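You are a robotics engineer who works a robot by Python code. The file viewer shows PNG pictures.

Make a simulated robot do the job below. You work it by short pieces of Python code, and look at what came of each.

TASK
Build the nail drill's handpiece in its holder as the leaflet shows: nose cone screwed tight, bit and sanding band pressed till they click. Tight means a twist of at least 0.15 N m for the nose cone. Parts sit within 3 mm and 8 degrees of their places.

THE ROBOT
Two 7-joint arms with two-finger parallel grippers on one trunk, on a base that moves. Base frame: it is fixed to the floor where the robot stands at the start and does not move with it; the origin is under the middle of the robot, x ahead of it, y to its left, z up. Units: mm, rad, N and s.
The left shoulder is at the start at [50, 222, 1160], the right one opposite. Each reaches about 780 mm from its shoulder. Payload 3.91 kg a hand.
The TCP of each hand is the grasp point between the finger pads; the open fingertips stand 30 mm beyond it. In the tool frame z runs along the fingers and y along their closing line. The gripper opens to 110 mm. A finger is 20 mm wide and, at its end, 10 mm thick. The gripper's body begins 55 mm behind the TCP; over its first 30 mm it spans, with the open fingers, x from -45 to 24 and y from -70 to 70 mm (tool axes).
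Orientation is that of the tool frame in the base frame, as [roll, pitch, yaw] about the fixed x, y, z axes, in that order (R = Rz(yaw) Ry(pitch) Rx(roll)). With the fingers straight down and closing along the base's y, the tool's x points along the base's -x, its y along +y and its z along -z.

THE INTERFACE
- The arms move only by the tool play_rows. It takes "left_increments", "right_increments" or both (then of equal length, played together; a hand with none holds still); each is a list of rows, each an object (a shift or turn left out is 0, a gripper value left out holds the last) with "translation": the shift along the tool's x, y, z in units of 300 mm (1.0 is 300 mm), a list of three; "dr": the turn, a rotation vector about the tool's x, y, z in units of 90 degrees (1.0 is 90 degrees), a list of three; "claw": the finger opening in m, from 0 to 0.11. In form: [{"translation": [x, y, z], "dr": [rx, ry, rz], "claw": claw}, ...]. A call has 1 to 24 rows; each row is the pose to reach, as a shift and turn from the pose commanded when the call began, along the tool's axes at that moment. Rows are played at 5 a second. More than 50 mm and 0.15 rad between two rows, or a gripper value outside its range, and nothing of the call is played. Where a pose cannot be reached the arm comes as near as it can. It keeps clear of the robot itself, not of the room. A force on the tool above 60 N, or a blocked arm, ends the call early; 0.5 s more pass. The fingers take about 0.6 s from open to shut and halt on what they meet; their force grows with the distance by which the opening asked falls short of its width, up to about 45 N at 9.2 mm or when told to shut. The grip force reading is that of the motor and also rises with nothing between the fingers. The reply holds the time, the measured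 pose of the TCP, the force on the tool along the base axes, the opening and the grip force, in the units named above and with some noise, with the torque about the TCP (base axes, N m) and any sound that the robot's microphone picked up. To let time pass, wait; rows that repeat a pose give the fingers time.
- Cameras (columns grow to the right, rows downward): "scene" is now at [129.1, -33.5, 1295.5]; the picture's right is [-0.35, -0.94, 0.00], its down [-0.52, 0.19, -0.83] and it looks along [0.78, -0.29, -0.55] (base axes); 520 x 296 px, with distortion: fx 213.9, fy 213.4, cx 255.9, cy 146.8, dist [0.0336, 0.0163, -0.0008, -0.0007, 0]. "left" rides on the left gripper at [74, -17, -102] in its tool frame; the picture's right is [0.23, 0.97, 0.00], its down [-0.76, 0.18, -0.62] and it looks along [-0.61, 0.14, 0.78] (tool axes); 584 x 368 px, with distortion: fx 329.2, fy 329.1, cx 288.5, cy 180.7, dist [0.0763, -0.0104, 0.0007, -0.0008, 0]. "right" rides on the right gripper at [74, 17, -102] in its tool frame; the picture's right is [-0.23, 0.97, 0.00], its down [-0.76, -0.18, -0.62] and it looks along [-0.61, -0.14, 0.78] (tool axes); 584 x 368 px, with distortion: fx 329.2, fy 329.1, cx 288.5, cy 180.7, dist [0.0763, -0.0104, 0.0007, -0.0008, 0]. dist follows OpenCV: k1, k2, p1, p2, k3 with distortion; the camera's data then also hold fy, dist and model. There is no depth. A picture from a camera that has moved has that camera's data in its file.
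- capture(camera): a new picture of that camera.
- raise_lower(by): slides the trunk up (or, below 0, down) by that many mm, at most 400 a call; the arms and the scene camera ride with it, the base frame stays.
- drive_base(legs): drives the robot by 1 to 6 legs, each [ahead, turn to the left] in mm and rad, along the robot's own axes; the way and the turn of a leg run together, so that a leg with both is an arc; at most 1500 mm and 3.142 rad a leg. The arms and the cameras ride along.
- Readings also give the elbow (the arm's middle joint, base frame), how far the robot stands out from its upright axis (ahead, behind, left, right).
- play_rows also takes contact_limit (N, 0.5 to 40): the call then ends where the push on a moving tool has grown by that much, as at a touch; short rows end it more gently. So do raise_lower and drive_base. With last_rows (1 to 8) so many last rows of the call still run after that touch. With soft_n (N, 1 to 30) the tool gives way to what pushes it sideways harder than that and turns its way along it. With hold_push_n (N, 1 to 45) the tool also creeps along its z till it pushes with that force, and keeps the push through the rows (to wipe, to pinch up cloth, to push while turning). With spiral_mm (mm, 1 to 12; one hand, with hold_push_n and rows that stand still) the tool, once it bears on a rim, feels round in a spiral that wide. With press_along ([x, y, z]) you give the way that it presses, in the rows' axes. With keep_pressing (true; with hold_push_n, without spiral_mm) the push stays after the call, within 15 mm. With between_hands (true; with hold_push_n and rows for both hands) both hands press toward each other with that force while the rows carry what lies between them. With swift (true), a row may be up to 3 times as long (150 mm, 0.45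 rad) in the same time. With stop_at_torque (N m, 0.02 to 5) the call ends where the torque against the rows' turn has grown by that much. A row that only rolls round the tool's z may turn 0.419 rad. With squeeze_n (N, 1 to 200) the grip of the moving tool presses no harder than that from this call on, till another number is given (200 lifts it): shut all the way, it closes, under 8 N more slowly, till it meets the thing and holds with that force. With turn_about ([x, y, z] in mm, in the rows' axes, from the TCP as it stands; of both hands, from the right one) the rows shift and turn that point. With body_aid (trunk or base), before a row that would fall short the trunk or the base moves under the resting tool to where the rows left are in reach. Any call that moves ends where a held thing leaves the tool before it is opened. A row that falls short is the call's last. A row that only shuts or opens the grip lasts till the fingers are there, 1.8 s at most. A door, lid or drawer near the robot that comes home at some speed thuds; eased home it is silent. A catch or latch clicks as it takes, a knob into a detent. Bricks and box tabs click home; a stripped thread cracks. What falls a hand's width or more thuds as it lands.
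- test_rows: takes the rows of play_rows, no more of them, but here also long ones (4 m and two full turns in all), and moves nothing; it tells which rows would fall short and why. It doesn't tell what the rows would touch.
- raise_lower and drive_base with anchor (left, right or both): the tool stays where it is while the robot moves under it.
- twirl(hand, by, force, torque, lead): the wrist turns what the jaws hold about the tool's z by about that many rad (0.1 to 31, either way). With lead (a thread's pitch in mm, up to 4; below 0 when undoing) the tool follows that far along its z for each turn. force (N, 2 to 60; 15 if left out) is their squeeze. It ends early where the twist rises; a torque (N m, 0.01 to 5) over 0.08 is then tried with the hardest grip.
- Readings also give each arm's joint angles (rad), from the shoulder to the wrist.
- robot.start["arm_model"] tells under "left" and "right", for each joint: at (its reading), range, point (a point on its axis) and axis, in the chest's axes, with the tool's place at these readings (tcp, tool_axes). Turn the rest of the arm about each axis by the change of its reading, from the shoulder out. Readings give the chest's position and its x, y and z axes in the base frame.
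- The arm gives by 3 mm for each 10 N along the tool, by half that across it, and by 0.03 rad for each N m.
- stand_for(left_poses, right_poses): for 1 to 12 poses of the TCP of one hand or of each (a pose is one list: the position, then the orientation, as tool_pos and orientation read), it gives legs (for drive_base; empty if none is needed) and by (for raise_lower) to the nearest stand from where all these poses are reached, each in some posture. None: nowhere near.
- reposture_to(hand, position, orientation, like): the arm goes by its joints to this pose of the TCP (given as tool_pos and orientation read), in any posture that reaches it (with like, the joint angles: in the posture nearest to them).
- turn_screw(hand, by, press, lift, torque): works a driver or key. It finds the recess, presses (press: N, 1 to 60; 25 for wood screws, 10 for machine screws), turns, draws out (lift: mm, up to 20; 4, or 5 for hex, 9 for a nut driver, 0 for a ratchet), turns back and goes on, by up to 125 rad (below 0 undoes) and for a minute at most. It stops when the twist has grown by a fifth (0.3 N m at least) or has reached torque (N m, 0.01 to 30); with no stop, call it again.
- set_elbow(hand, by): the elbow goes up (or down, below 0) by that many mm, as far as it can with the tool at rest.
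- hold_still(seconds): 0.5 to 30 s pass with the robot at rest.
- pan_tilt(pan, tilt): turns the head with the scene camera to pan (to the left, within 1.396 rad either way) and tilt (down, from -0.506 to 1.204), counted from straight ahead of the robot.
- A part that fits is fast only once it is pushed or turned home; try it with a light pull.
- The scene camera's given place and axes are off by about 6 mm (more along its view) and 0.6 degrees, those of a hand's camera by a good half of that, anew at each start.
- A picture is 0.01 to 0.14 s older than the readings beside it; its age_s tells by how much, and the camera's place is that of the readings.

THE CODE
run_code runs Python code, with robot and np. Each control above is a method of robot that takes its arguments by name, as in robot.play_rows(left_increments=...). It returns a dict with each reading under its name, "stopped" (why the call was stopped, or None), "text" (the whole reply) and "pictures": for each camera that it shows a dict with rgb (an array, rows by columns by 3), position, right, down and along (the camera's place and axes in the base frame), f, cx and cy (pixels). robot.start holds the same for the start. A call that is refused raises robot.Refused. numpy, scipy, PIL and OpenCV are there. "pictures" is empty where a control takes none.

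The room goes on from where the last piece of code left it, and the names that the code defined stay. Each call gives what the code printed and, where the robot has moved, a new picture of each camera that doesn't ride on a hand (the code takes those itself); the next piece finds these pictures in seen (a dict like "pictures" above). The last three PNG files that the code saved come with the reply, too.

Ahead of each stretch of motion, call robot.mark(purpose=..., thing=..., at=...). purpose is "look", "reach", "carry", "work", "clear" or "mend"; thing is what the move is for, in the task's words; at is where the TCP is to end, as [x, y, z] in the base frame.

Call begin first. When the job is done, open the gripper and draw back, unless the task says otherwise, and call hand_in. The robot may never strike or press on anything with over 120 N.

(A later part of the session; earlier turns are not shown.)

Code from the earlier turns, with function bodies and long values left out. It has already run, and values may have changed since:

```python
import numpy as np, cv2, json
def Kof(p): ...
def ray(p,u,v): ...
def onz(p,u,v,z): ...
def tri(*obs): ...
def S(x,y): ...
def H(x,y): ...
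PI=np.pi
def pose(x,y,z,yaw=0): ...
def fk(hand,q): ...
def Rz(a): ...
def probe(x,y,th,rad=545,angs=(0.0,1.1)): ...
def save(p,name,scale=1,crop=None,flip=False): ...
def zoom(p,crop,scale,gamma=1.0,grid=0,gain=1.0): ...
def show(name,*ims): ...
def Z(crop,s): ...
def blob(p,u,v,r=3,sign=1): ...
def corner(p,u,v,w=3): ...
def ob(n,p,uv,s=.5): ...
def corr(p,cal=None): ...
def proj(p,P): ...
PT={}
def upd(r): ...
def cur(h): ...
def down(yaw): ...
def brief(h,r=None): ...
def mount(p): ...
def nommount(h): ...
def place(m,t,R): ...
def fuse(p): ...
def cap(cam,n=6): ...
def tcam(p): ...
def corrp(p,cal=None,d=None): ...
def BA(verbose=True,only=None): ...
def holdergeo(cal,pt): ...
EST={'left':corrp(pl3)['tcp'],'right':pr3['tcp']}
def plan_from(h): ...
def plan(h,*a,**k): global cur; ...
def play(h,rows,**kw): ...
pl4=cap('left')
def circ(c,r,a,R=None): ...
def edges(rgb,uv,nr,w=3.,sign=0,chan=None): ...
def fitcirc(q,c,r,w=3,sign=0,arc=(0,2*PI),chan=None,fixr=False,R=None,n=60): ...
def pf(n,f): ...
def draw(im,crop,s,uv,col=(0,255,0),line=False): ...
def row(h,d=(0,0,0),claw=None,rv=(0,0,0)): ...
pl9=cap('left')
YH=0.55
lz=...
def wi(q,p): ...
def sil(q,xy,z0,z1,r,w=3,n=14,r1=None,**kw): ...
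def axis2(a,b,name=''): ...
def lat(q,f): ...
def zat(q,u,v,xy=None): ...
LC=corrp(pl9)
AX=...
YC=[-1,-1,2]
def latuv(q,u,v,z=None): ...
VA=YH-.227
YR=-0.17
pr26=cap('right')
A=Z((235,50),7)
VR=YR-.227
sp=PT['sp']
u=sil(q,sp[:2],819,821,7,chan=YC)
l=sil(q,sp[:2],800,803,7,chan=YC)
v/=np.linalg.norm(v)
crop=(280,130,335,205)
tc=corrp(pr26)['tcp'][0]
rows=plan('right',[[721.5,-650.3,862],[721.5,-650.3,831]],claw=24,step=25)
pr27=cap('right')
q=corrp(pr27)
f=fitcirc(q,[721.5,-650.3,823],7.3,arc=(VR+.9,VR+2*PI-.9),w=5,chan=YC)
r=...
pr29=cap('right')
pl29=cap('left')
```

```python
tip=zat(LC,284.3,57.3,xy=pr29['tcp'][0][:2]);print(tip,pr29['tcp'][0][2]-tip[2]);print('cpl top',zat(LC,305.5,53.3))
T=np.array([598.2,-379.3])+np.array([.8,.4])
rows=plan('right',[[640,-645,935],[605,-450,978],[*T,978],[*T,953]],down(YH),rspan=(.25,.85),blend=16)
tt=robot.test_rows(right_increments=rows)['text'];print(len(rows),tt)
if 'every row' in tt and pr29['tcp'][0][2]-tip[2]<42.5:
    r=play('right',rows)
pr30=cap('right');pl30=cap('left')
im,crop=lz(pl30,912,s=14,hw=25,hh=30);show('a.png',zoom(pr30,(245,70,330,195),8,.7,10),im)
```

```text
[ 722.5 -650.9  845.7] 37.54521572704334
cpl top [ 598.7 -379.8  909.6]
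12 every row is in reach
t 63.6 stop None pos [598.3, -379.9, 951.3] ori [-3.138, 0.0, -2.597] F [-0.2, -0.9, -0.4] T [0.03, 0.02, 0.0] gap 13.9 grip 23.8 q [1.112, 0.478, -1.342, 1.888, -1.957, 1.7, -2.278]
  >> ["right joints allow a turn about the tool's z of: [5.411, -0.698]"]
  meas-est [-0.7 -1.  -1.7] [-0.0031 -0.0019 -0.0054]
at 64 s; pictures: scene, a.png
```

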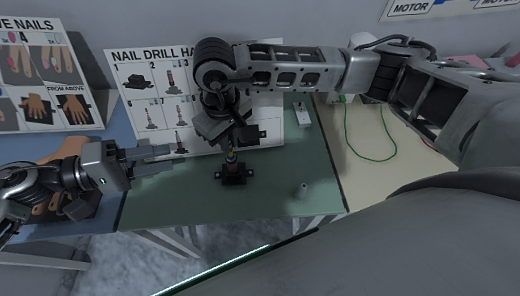

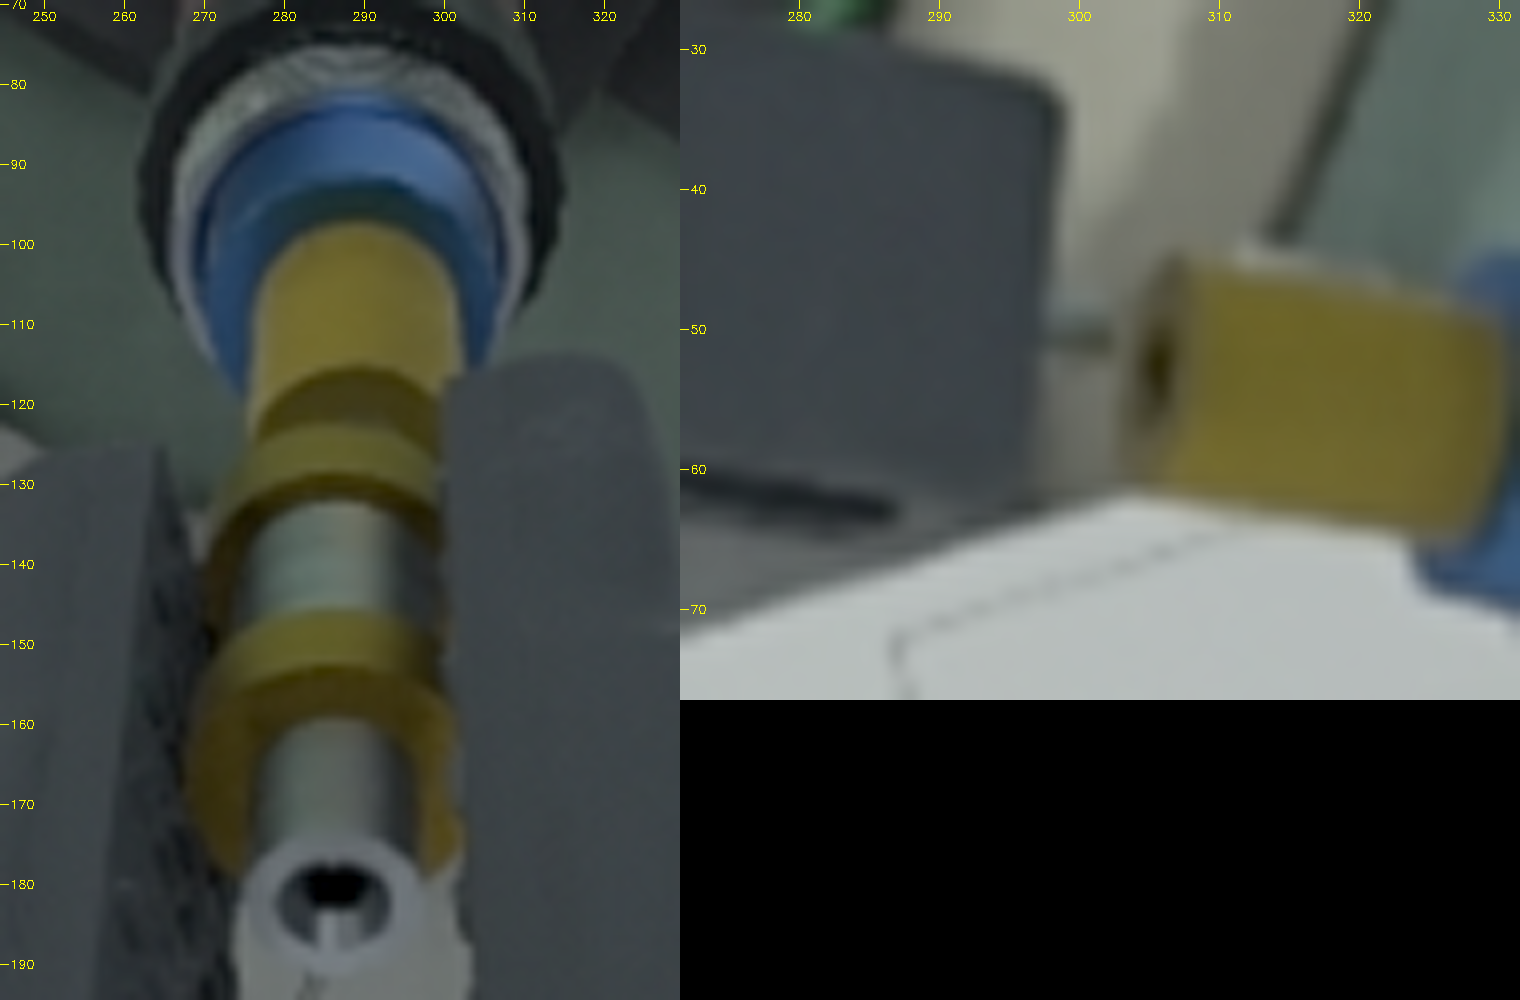

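```python
qr=corrp(pr30);t,R=qr['tcp'];ql=wi(LC,pl30);print(t)
fc=fitcirc(qr,onz(qr,289,110,891),6.3,arc=(VA+PI-1.5,VA+PI+1.5),chan=YC,fixr=True,w=4);pf('cpl bottom',fc)
fct=fitcirc(qr,onz(qr,289,127.5,909.3),6.3,arc=(VA+PI-.9,VA+PI+1.1),sign=1,fixr=True,w=2);pf('cpl top',fct)
fb=fitcirc(qr,onz(qr,286.5,136.5,t[2]-32),7.3,arc=(VA+PI-.7,VA+PI+1.5),sign=-1,fixr=True,w=2);pf('bearing bottom',fb)
q29=dict(qr);q29['rgb']=pr29['rgb']
fb2=fitcirc(q29,fb['c'],7.3,arc=(VA+PI-.9,VA+PI+1.5),chan=YC,fixr=True,w=2);pf('bearing bottom (earlier picture)',fb2)
lc=sil(ql,AX,894,907,6.3,chan=YC);lp=sil(ql,AX-[1,.4],913,916,1.8,sign=1,w=2)
a=axis2(lat(qr,fct),lc,'cpl');a2=axis2(lat(qr,fc),latuv(ql,305.6,52.9),'cpl');b=axis2(lat(qr,fb2),lp,'pin');b2=axis2(lat(qr,fb2),latuv(ql,301,50.6),'pin');print(a-b,a2-b2,zat(LC,302.6,50.9))
```

```text
[ 598.8573661  -379.46581123  951.36968962]
cpl bottom [ 598.73 -378.69  891.  ] r 6.3 uv [289.2 108.9] rms 0.17
cpl top [ 599.18 -378.58  909.3 ] r 6.3 uv [289.  127.2] rms 0.0
bearing bottom [ 598.79 -379.83  919.37] r 7.3 uv [286.5 136.8] rms 0.15
bearing bottom (earlier picture) [ 599.03 -379.61  919.37] r 7.3 uv [286.8 137.4] rms 0.17
cpl [ 598.25 -378.88] r 6.3 6.16 sd [0.   0.15 0.14] slope 0 0.019
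cpl [ 598.02 -378.92] r 6.3 0 sd [0.17 0.  ] slope 0 0
pin [ 597.36 -380.12] r 7.3 1.01 sd [0.17 0.   0.  ] slope 0 0.106
pin [ 597.36 -380.12] r 7.3 0 sd [0.17 0.  ] slope 0 0
[0.89060921 1.24051397] [0.65478002 1.19961318] [ 597.5 -380.4  912.3]
at 64 s; pictures: none, as the robot has not moved
```

```python
d=np.array([0.7,1.0,0])
r=play('right',[row('right',d+[0,0,-z]) for z in (0.3,1.5,3,5,7,9,11,13,15)],contact_limit=5)
pr31=cap('right');pl31=cap('left')
im,crop=lz(pl31,900,s=12,hw=30,hh=40);show('a.png',zoom(pr31,(245,70,330,195),8,.7,10),im)
```

```text
t 66.2 stop stopped in row 9 (right hand): the force on the tool changed by as much as was asked; the commanded pose now lies on the row's line, as far along as the tool got pos [599.8, -377.8, 940.7] ori [-3.138, 0.0, -2.597] F [0.1, -0.3, 0.9] T [0.0, -0.01, 0.0] gap 13.9 grip 24.2 q [1.098, 0.471, -1.358, 1.868, -1.977, 1.677, -2.286]
  >> ["right joints allow a turn about the tool's z of: [5.411, -0.698]", "stopped in row 9 (right hand): the force on the tool changed by as much as was asked; the commanded pose now lies on the row's line, as far along as the tool got"]
  meas-est [0. 0. 0.] [0. 0. 0.]
at 66 s; pictures: scene, a.png
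```

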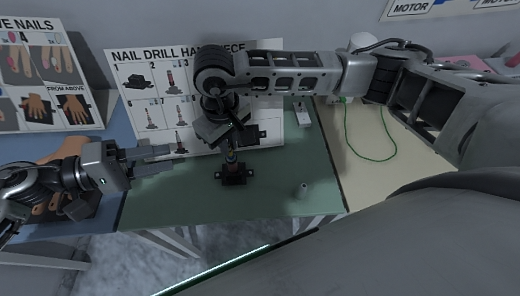

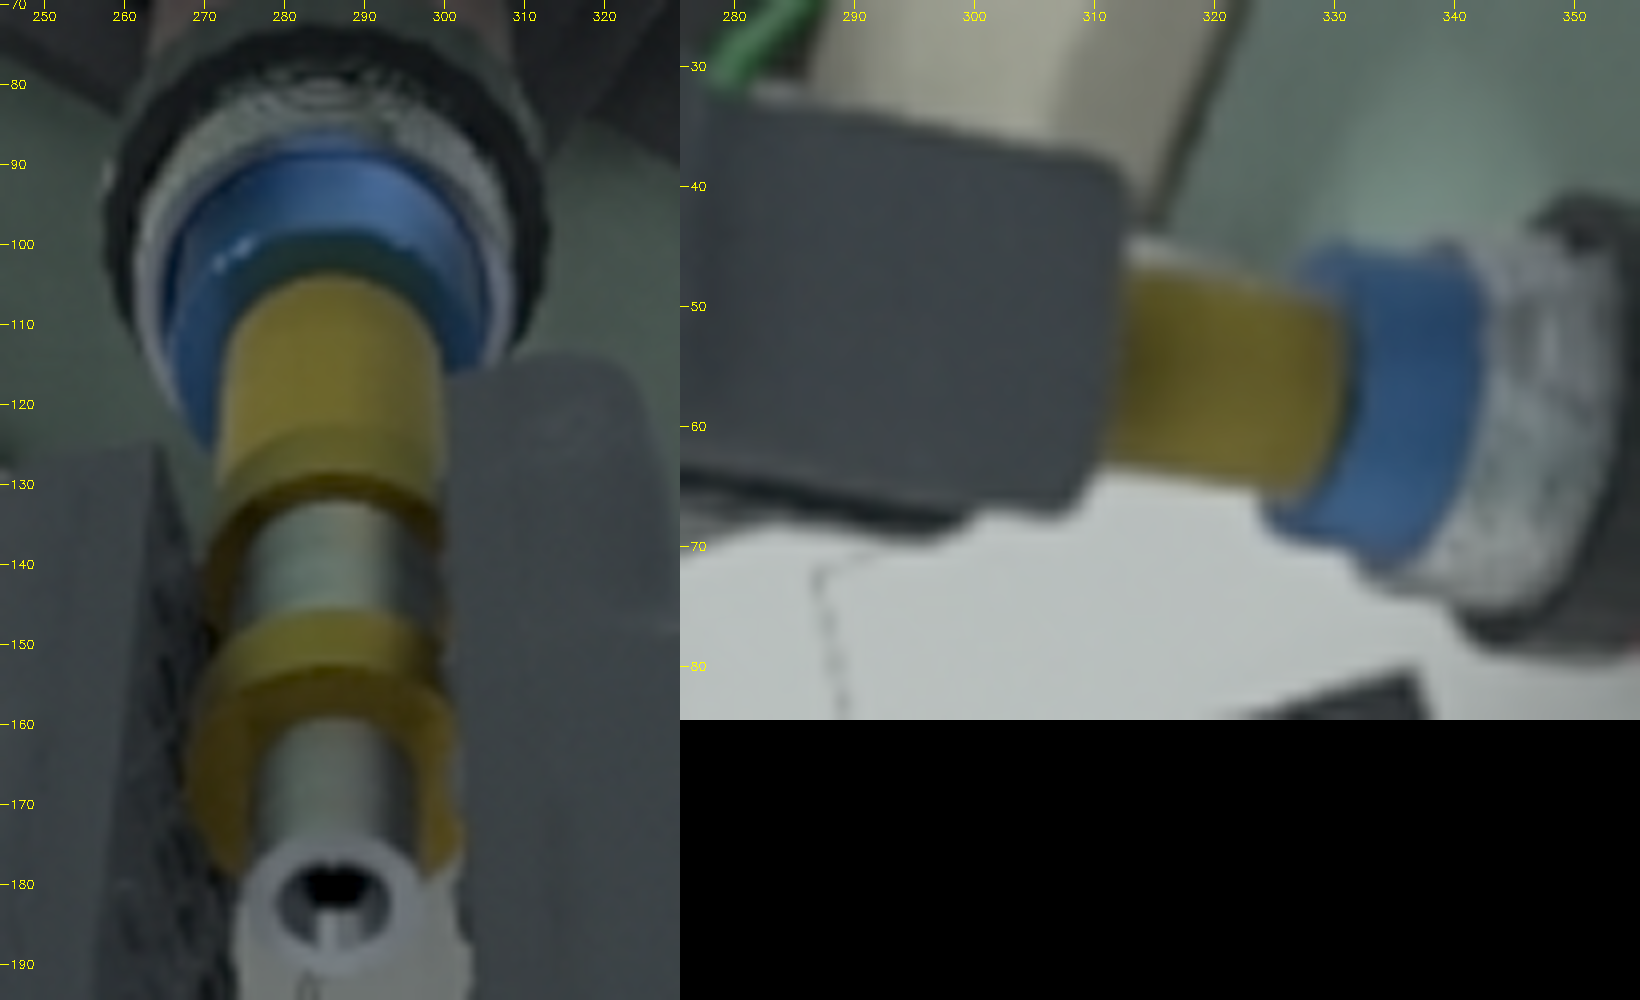

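```python
EST['right']=(pr31['tcp'][0],down(YH));t0=EST['right'][0]
robot.mark(purpose='clear',thing='spindle',at=[*AX,990])
r=play('right',[row('right',claw=34)])
rows=plan('right',[t0+[0,0,54],[555,-440,985],[484.5,-534,925],[483.8,-535.3,892]],down(YH),claw=46,blend=16)
tt=robot.test_rows(right_increments=rows)['text'];print(len(rows),tt)
if 'every row' in tt:
    robot.mark(purpose='reach',thing='nose cone',at=[483.8,-535.3,817])
    r=play('right',rows)
pr32=cap('right');pl32=cap('left')
im,crop=lz(pl32,905,s=8,hw=40,hh=65);show('a.png',zoom(pr32,(235,35,345,160),7,.8,10),im)
show('b.png',zoom(pl4,(250,140,325,200),14,1,10,1.3))
```

```text
t 66.7 stop None pos [599.7, -377.7, 940.6] ori [-3.138, 0.0, -2.597] F [-0.2, 0.2, -0.1] T [0.0, 0.03, -0.01] gap 34.2 grip 0.0 q [1.098, 0.471, -1.358, 1.868, -1.977, 1.677, -2.286]
  >> ['left_mean force: [-0.13, -0.08, -0.08]', 'right_mean force: [0.46, 0.06, 0.02]', "right joints allow a turn about the tool's z of: [5.411, -0.698]"]
  meas-est [-0.2 -0.2 -0.5] [-0.0031 -0.0019 -0.0054]
9 every row is in reach
t 69.0 stop None pos [483.9, -536.1, 890.4] ori [-3.139, 0.005, -2.595] F [0.6, -0.4, -0.8] T [0.0, 0.04, 0.02] gap 44.6 grip 0.2 q [0.878, 1.127, -1.499, 2.386, -2.187, 1.41, -2.316]
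  >> ["right joints allow a turn about the tool's z of: [5.934, -0.698]"]
  meas-est [ 0.1 -0.8 -1.6] [ 0.0004 -0.0056 -0.0034]
at 69 s; pictures: scene, a.png, b.png
```

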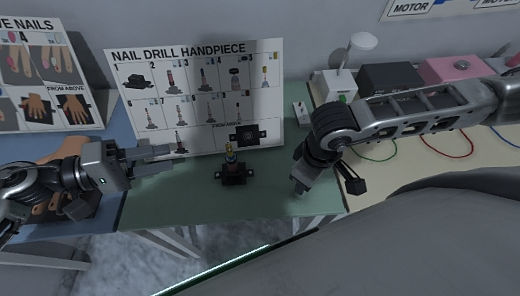

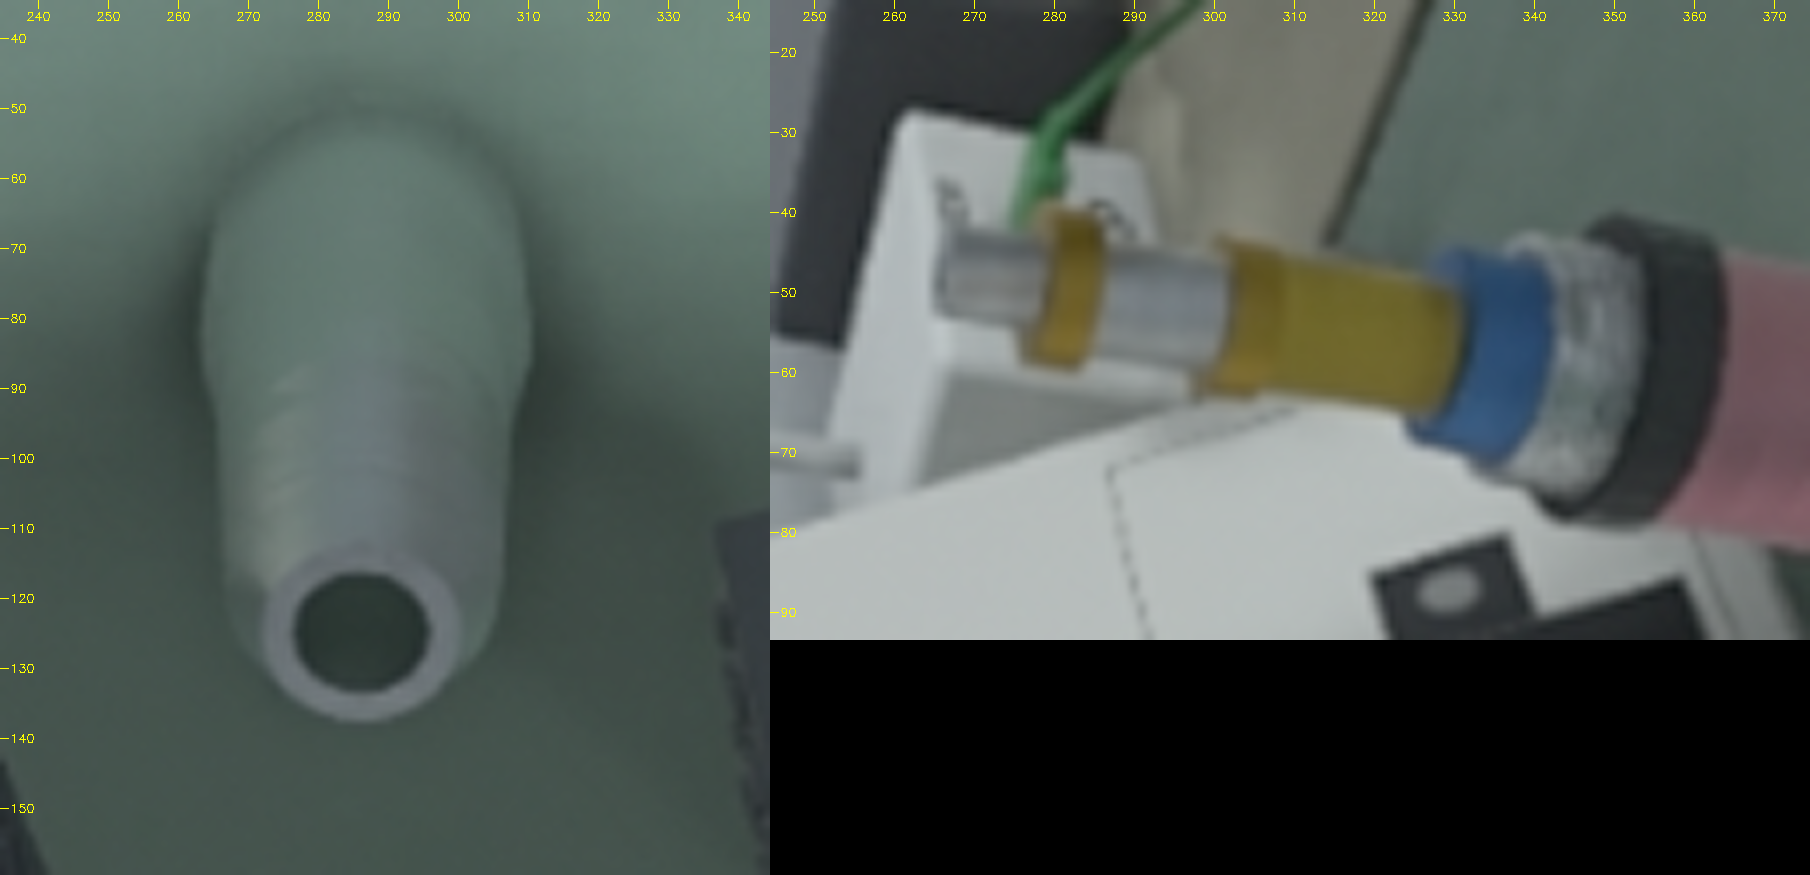

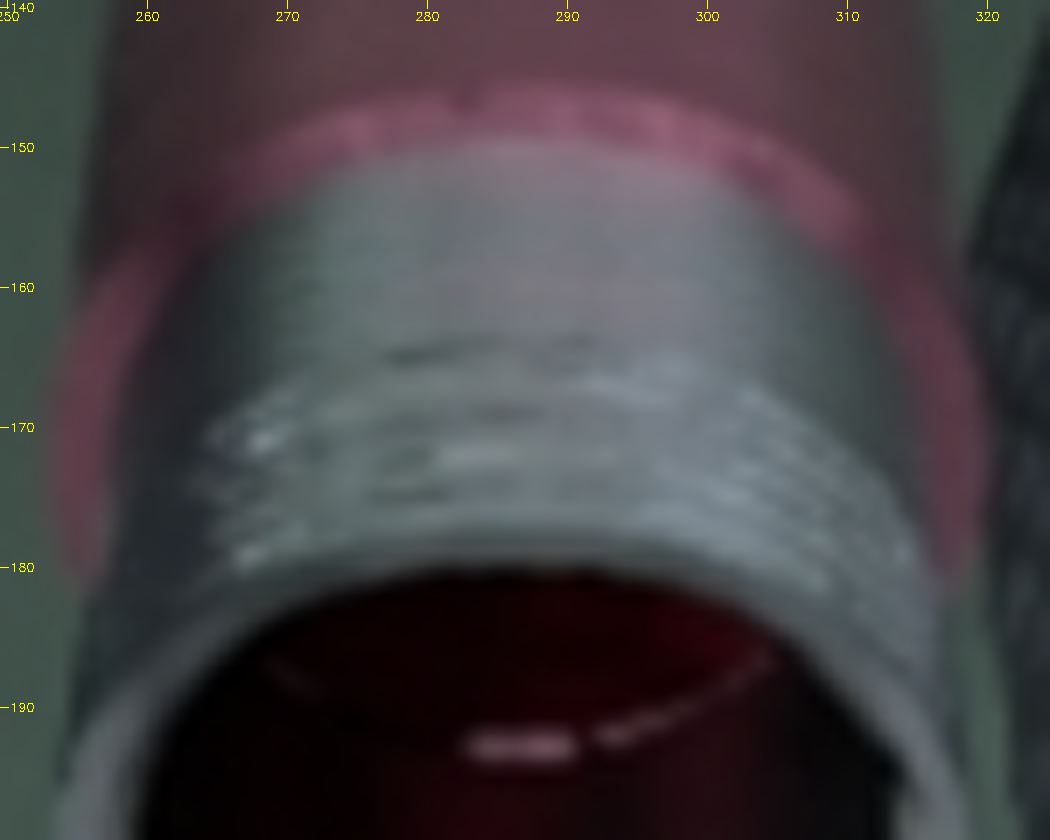

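```python
q=corrp(pr32);f=fitcirc(q,onz(q,286.3,125,847),4.7,sign=1);pf('hole',f)
ob('cone',pr32,f['uv'],.3);_=BA(only=['cone']);LC=corrp(pl9)
q=corrp(pr32);c=PT['cone'];print(q['tcp'][0])
for z0,z1,rr in ((783,790,14.5),(790,797,14.5),(797,802,14.5),(802,807,14),(807,815,13),(825,835,11)):
    s=sil(q,c[:2],z0,z1,rr,sign=-1);print(z0,z1,round(s['r'],2),round(s['off'],2))
ql=wi(LC,pl32)
for z0,z1,rr,kw in ((835,862,13.3,dict(chan=[-1,1,0])),(884.5,889,9.2,dict(chan=[1,0,-1])),(894,907,6.3,dict(chan=YC)),(929,932,7.2,dict(chan=YC))):
    s=sil(ql,AX,z0,z1,rr,**kw);print(z0,z1,round(s['r'],2),round(s['off'],2))
print('spindle top',zat(LC,266.3,47.5))
EST['right']=((q['tcp'][0]+EST['right'][0])/2,EST['right'][1])
rows=plan('right',[[*c[:2],870],[*c[:2],817]],claw=40,step=30)
r=play('right',rows)
pr33=cap('right');q=corrp(pr33);f=fitcirc(q,c,4.7,w=6,sign=1);pf('hole',f)
print(q['tcp'][1].inv().apply(f['c']-q['tcp'][0]))
show('a.png',draw(zoom(pr33,(210,80,370,260),5,.7,10),(210,80),5,f['pts']))
```

```text
hole [ 484.48 -536.11  847.  ] r 4.67 uv [286.1 125.1] rms 0.01
scene [  2.6   4.6 -15. ] [-0.58  0.51  0.32] +- [1.7 2.1 1.2] [0.19 0.15 0.11]
left [ 0.6 -1.4 -8.5] [0.03 0.13 0.  ] +- [0.3 0.5 0.5] [0.11 0.09 0.07]
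right [ 1.2 -4.   2.8] [ 0.04 -0.15 -0.13] +- [0.3 0.4 0.5] [0.09 0.11 0.07]
fg [-0.35  1.09  0.16] [0.09 0.16 0.6 ] [[0.5, -0.8], [-0.9, 0.3], [-0.4, -0.5], [0.1, -0.1], [-0.2, 2.3], [0.5, 0.2], [0.4, -0.3], [0.1, -0.0], [-0.1, -0.5], [-0.1, 0.2], [0.6, -0.1], [-0.4, -0.2], [-0.0, 0.4], [0.3, 0.0], [0.2, 0.8], [-0.5, -0.3]]
cone [ 484.3 -535.6  846.7] [0.6 0.4 1. ] [('s', 0.0, -0.0), ('r', -0.1, 0.0), ('s', -0.1, -0.2), ('r', -0.7, 0.3), ('s', 0.1, -0.1), ('r', 0.1, -0.0)]
[ 483.95838236 -535.11690147  889.72195043]
783 790 14.19 -0.25
790 797 14.17 -0.09
797 802 13.82 -0.09
802 807 13.19 -0.23
807 815 11.94 -0.12
825 835 10.4 -0.03
835 862 13.38 0.16
884.5 889 9.16 -0.19
894 907 6.23 0.14
929 932 7.07 0.35
spindle top [ 599.3 -379.6  941.5]
t 70.4 stop None pos [483.7, -535.8, 815.0] ori [-3.139, 0.004, -2.593] F [-0.2, -1.0, 0.4] T [0.0, 0.0, -0.01] gap 39.9 grip 0.2 q [0.752, 1.045, -1.578, 2.194, -2.353, 1.262, -2.337]
  >> ["right joints allow a turn about the tool's z of: [6.109, -0.698]"]
  meas-est [-0.6 -0.2 -2. ] [-0.0001 -0.0048 -0.0014]
hole [ 483.44 -535.34  846.65] r 4.63 uv [286.5 244.9] rms 0.01
[  0.14566019   0.31330464 -31.11214347]
at 70 s; pictures: scene, a.png
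```

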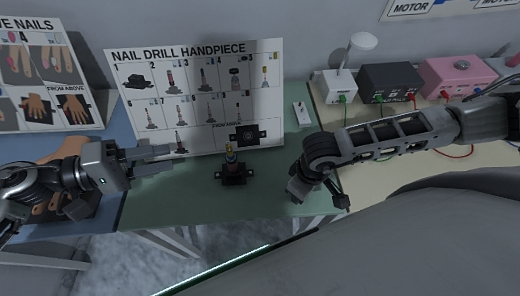

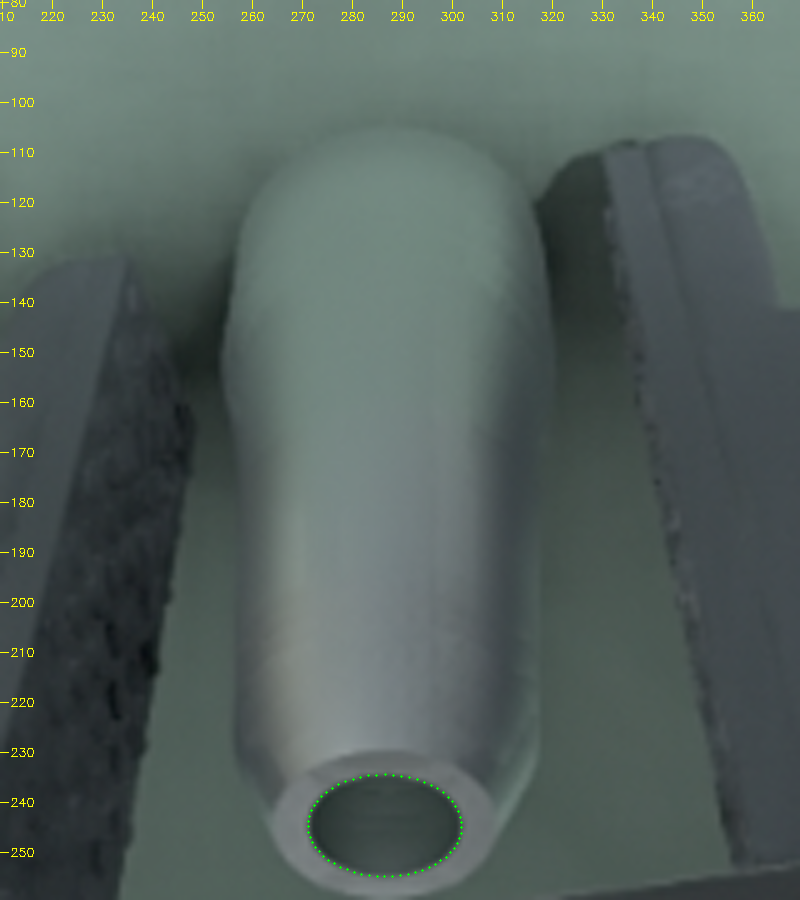

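```python
r=play('right',[row('right',claw=0)],squeeze_n=32)
pr34=cap('right')
if 25<r['right_finger_gap']<30:
    t0=EST['right'][0];T=np.array([599.0,-379.2])
    rows=plan('right',[t0+[2,3,50],[565,-428,995],[*T,1008],[*T,982]],down(YH),blend=16)
    tt=robot.test_rows(right_increments=rows)['text'];print(len(rows),tt)
    if 'every row' in tt:
        robot.mark(purpose='carry',thing='nose cone over the spindle onto the thread',at=[*T,914])
        r=play('right',rows)
pr35=cap('right');pl35=cap('left')
im,crop=lz(pl35,955,s=7,hw=40,hh=85);show('a.png',zoom(pr35,(235,60,335,265),5,.7,10),im)
```

```text
t 71.7 stop None pos [483.6, -535.9, 814.9] ori [-3.139, 0.004, -2.593] F [0.0, 0.3, -0.7] T [-0.02, -0.02, -0.02] gap 26.7 grip 27.4 q [0.75, 1.045, -1.578, 2.194, -2.354, 1.262, -2.337]
  >> ['left_mean force: [0.0, 0.08, 0.18]', 'right_mean force: [0.25, -0.12, -0.24]', "right joints allow a turn about the tool's z of: [6.109, -0.698]"]
  meas-est [-0.7 -0.3 -2.1] [-0.0001 -0.0048 -0.0014]
10 every row is in reach
t 74.1 stop None pos [598.4, -378.4, 981.4] ori [-3.139, 0.004, -2.593] F [0.1, 0.3, -0.2] T [0.0, 0.02, -0.01] gap 26.7 grip 26.9 q [1.196, 0.482, -1.34, 1.918, -1.871, 1.726, -2.243]
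  >> ["right joints allow a turn about the tool's z of: [5.236, -0.698]"]
  meas-est [-0.6  0.8 -0.6] [-0.0001 -0.0048 -0.0014]
at 74 s; pictures: scene, a.png
```

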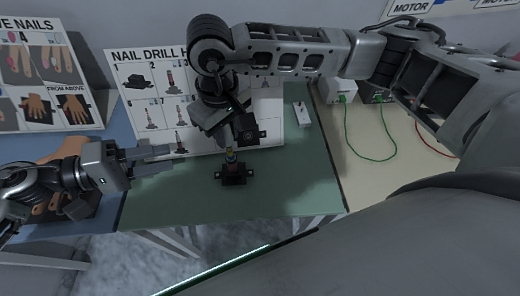

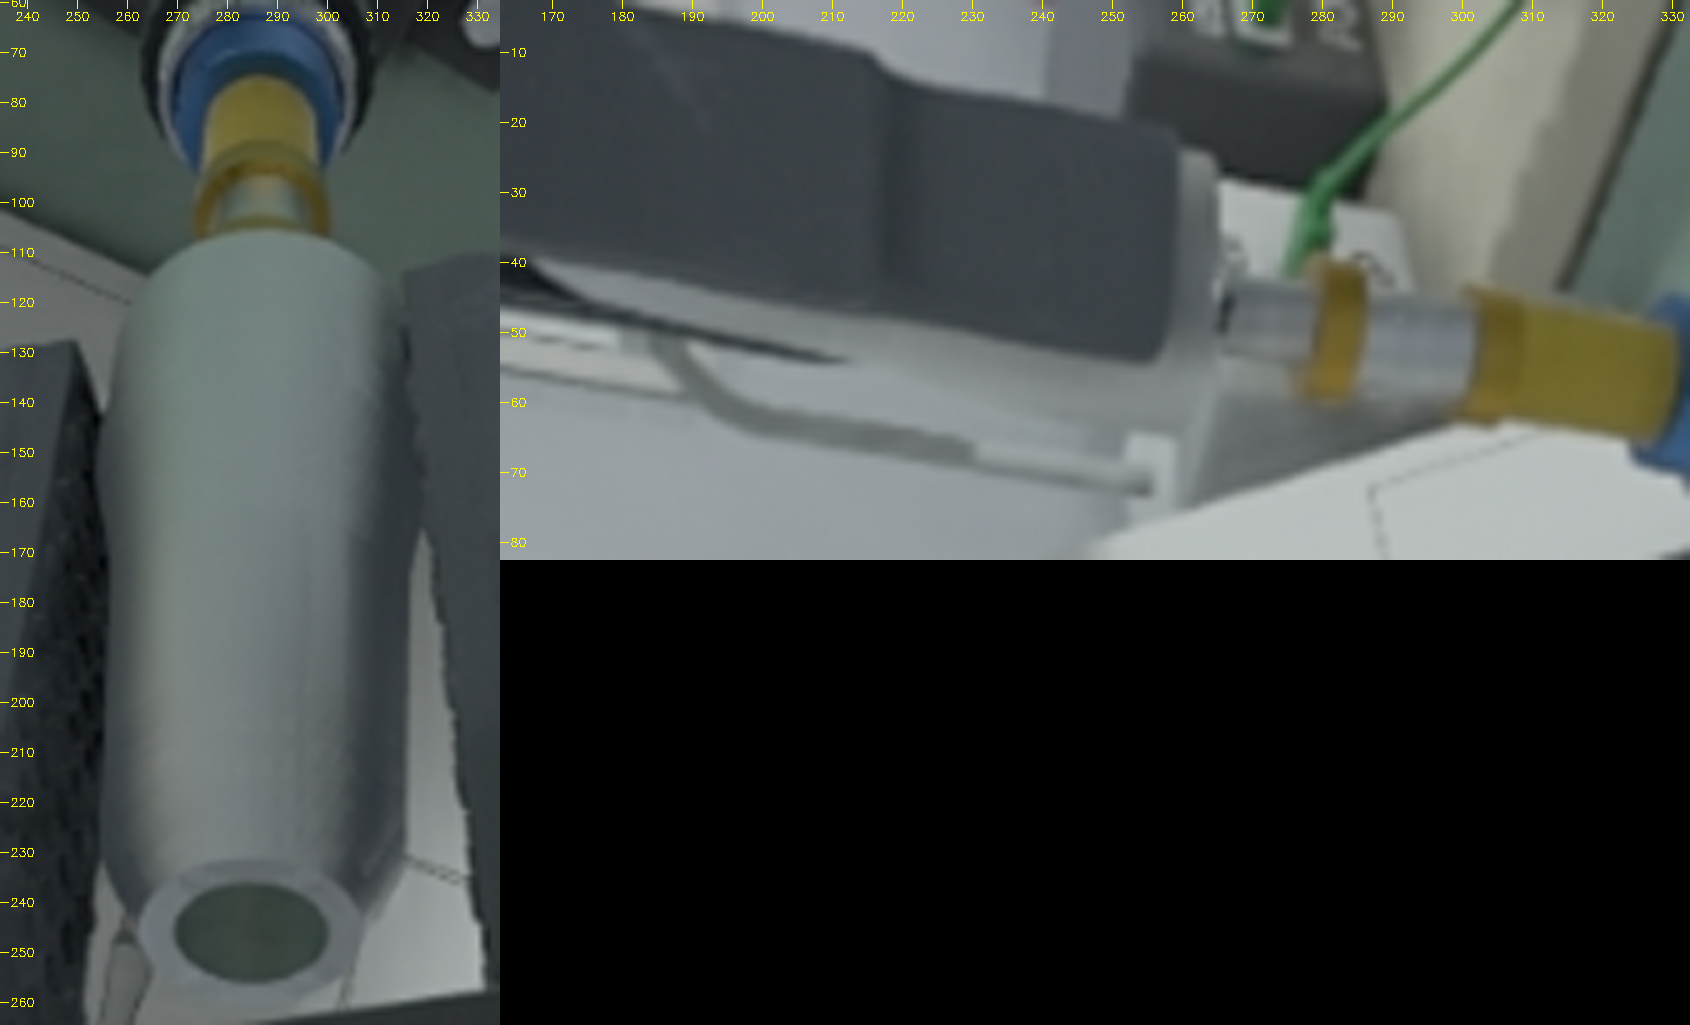

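```python
qr=corrp(pr35);t,R=qr['tcp'];ql=wi(LC,pl35);print(t)
fc=fitcirc(qr,[*AX,891],6.3,arc=(VA+PI-1.5,VA+PI+1.5),chan=YC,fixr=True,w=4);pf('cpl bottom',fc)
fb=fitcirc(qr,[*t[:2],t[2]-33.8],14.2,arc=(VA+PI-1.,VA+PI+1.2),fixr=True,w=3);pf('cone bottom',fb)
ft=fitcirc(qr,onz(qr,285,246,t[2]+31.3),4.65,sign=1);pf('cone top',ft)
lb=sil(ql,AX,t[2]-33,t[2]-30,14.2,w=3);lc=sil(ql,AX,894,907,6.3,chan=YC)
a=axis2(lat(qr,fc),lc,'cpl');b=axis2(lat(qr,fb),lb,'cone');print(a-b,zat(ql,263,44.5))
im,crop=lz(pl35,940,s=12,hw=30,hh=35);draw(im,crop,12,lb['e']);show('a.png',draw(zoom(pr35,(245,60,330,150),8,.7,10),(245,60),8,fb['e']),im)
```

```text
[ 597.92097114 -377.74559388  981.76404249]
cpl bottom [ 598.64 -378.29  891.  ] r 6.3 uv [286.6  85.4] rms 0.15
cone bottom [ 597.59 -377.51  947.96] r 14.2 uv [287.9 134.4] rms 0.14
cone top [ 598.07 -377.92 1013.06] r 4.66 uv [284.8 246.4] rms 0.01
cpl [ 598.16 -378.44] r 6.3 6.23 sd [0.15 0.07 0.14] slope 0 0.018
cone [ 596.78 -377.77] r 14.2 15.08 sd [0.14 0.07 0.  ] slope 0 -0.025
[ 1.37857479 -0.66782769] [ 597.8 -380.2  944.2]
at 74 s; pictures: a.png
```

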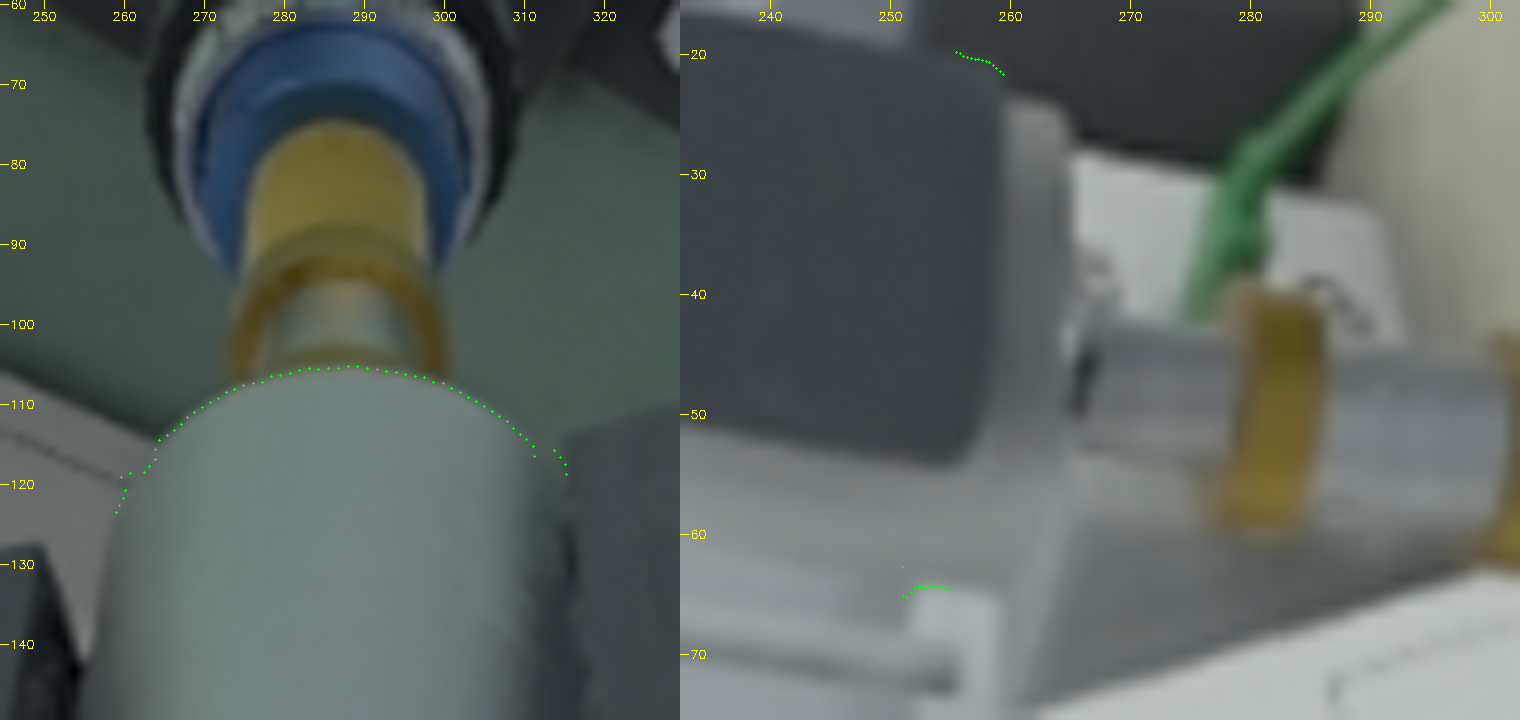

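```python
d=np.array([0.5,-0.7,0])
r=play('right',[row('right',d+[0,0,-z],rv=(0,.002,0)) for z in list(range(4,62,5))+[62,65,68,71,74]],contact_limit=4)
pr36=cap('right');pl36=cap('left')
im,crop=lz(pl36,900,s=8,hw=40,hh=70);show('a.png',zoom(pr36,(235,80,335,265),5,.7,10),im)
```

```text
t 76.8 stop stopped in row 11 (right hand): the force on the tool changed by as much as was asked; the commanded pose now lies on the row's line, as far along as the tool got pos [598.6, -380.9, 938.2] ori [-3.139, 0.004, -2.593] F [-0.3, 0.0, -0.6] T [0.02, -0.01, -0.03] gap 26.7 grip 27.1 q [1.131, 0.489, -1.403, 1.874, -1.958, 1.639, -2.276]
  >> ["right joints allow a turn about the tool's z of: [5.411, -0.698]", "stopped in row 11 (right hand): the force on the tool changed by as much as was asked; the commanded pose now lies on the row's line, as far along as the tool got"]
  meas-est [0. 0. 0.] [0. 0. 0.]
at 77 s; pictures: scene, a.png
```

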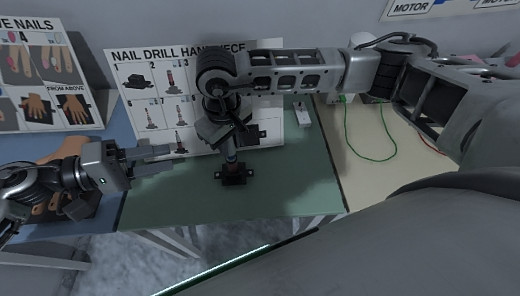

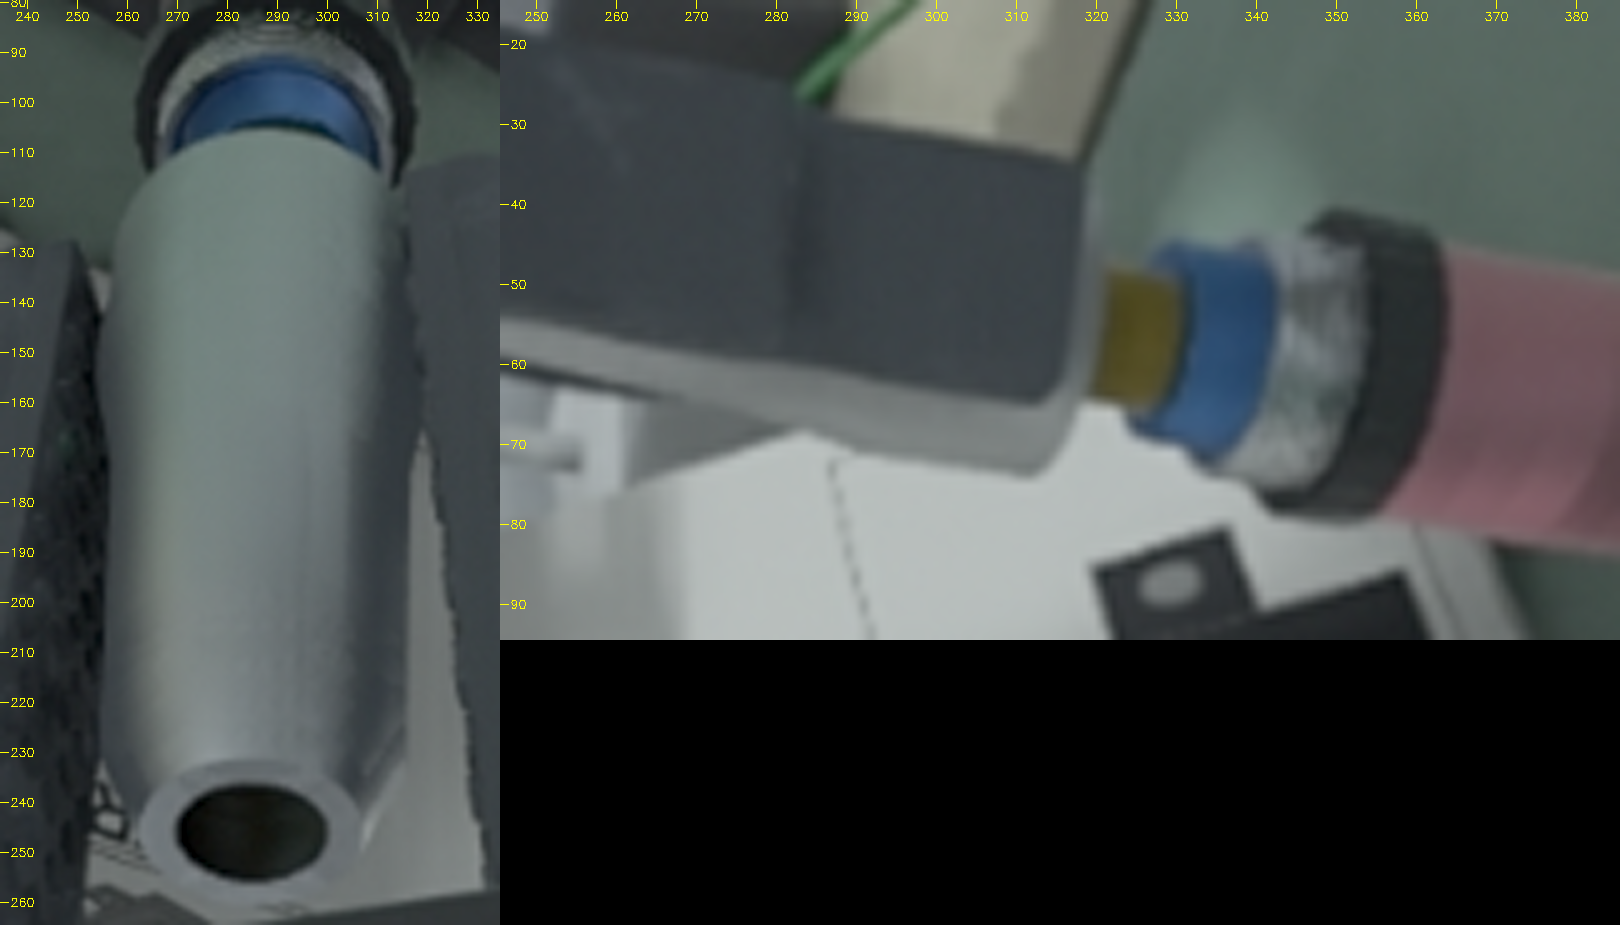

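```python
qr=corrp(pr36);t,R=qr['tcp'];ql=wi(LC,pl36);print(t)
fr=fitcirc(qr,[*AX,882.7],11.5,arc=(VA+PI-1.7,VA+PI+1.7),sign=-1,w=4);pf('neck outer',fr)
fn=fitcirc(qr,[*AX,882.7],9.9,arc=(VA+PI-1.4,VA+PI+1.4),sign=1,fixr=True,w=4);pf('neck',fn)
fb=fitcirc(qr,[*t[:2],t[2]-33.8],14.2,arc=(VA+PI-.8,VA+PI+1.1),fixr=True,w=3);pf('cone bottom',fb)
ft=fitcirc(qr,onz(qr,285,246,t[2]+31.3),4.65,sign=1);pf('cone top',ft)
lb=sil(ql,AX,t[2]-34,t[2]-26,14.2,w=3);e=lb['e'][:14];P_=np.array([zat(ql,*u) for u in e]);lb['c']=(P_[:,:2]@lb['n']).mean()-14.15
lc=sil(ql,AX,893,897,6.3,chan=YC);b2=sil(ql,AX,835,862,13.3,chan=[-1,1,0])
a=axis2(lat(qr,fn),lc,'cpl');axis2(lat(qr,fn),b2,'barrel');b=axis2(lat(qr,fb),lb,'cone');print(a-b)
q5=corrp(pr35);pf('earlier: neck',fitcirc(q5,[*AX,882.7],9.9,arc=(VA+PI-1.4,VA+PI+1.4),sign=1,fixr=True,w=4));pf('earlier: low bearing',fitcirc(q5,[*AX,914],7.2,arc=(VA+PI-1.7,VA+PI+1.7),chan=YC,w=3))
```

```text
[ 598.77768562 -380.1796911   937.91079047]
neck outer [ 599.43 -380.06  882.7 ] r 11.13 uv [287.3 114.1] rms 0.34
neck [ 596.26 -379.86  882.7 ] r 9.9 uv [289.7 108.7] rms 0.32
cone bottom [ 598.42 -379.97  904.11] r 14.2 uv [287.8 134.3] rms 0.15
cone top [ 598.9  -380.32  969.21] r 4.6 uv [284.9 246.3] rms 0.02
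cpl [ 598.55 -379.11] r 9.9 6.12 sd [0.32 0.08 0.07] slope 0 -0.041
barrel [ 598.53 -379.11] r 9.9 13.31 sd [0.32 0.08 0.15] slope 0 -0.01
cone [ 599.15 -379.74] r 14.2 14.71 sd [0.15 0.   0.  ] slope 0 0.006
[-0.60558321  0.63531458]
earlier: neck [ 596.61 -379.12  882.7 ] r 9.9 uv [286.5  76.4] rms 0.46
earlier: low bearing [ 599.03 -377.76  914.  ] r 7.38 uv [286.9 103.8] rms 0.16
at 77 s; pictures: none, as the robot has not moved
```

```python
EST['right']=(pr36['tcp'][0],down(YH))
d=np.array([-0.4,0.9,0])
r=play('right',[row('right',d+[0,0,-z]) for z in (-.3,1,3,6,10,14,17,20,22,24,26,28,30)],contact_limit=5)
pr37=cap('right');pl37=cap('left')
im,crop=lz(pl37,900,s=8,hw=40,hh=70);show('a.png',zoom(pr37,(235,80,335,265),5,.7,10),im)
```

```text
t 79.3 stop stopped in row 10 (right hand): the force on the tool changed by as much as was asked; the commanded pose now lies on the row's line, as far along as the tool got pos [598.3, -380.3, 919.2] ori [-3.139, 0.004, -2.593] F [-0.1, 0.5, -0.1] T [-0.03, 0.0, 0.01] gap 26.7 grip 27.2 q [1.103, 0.483, -1.431, 1.85, -1.993, 1.6, -2.285]
  >> ["right joints allow a turn about the tool's z of: [5.585, -0.698]", "stopped in row 10 (right hand): the force on the tool changed by as much as was asked; the commanded pose now lies on the row's line, as far along as the tool got"]
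  meas-est [0. 0. 0.] [0. 0. 0.]
at 79 s; pictures: scene, a.png
```

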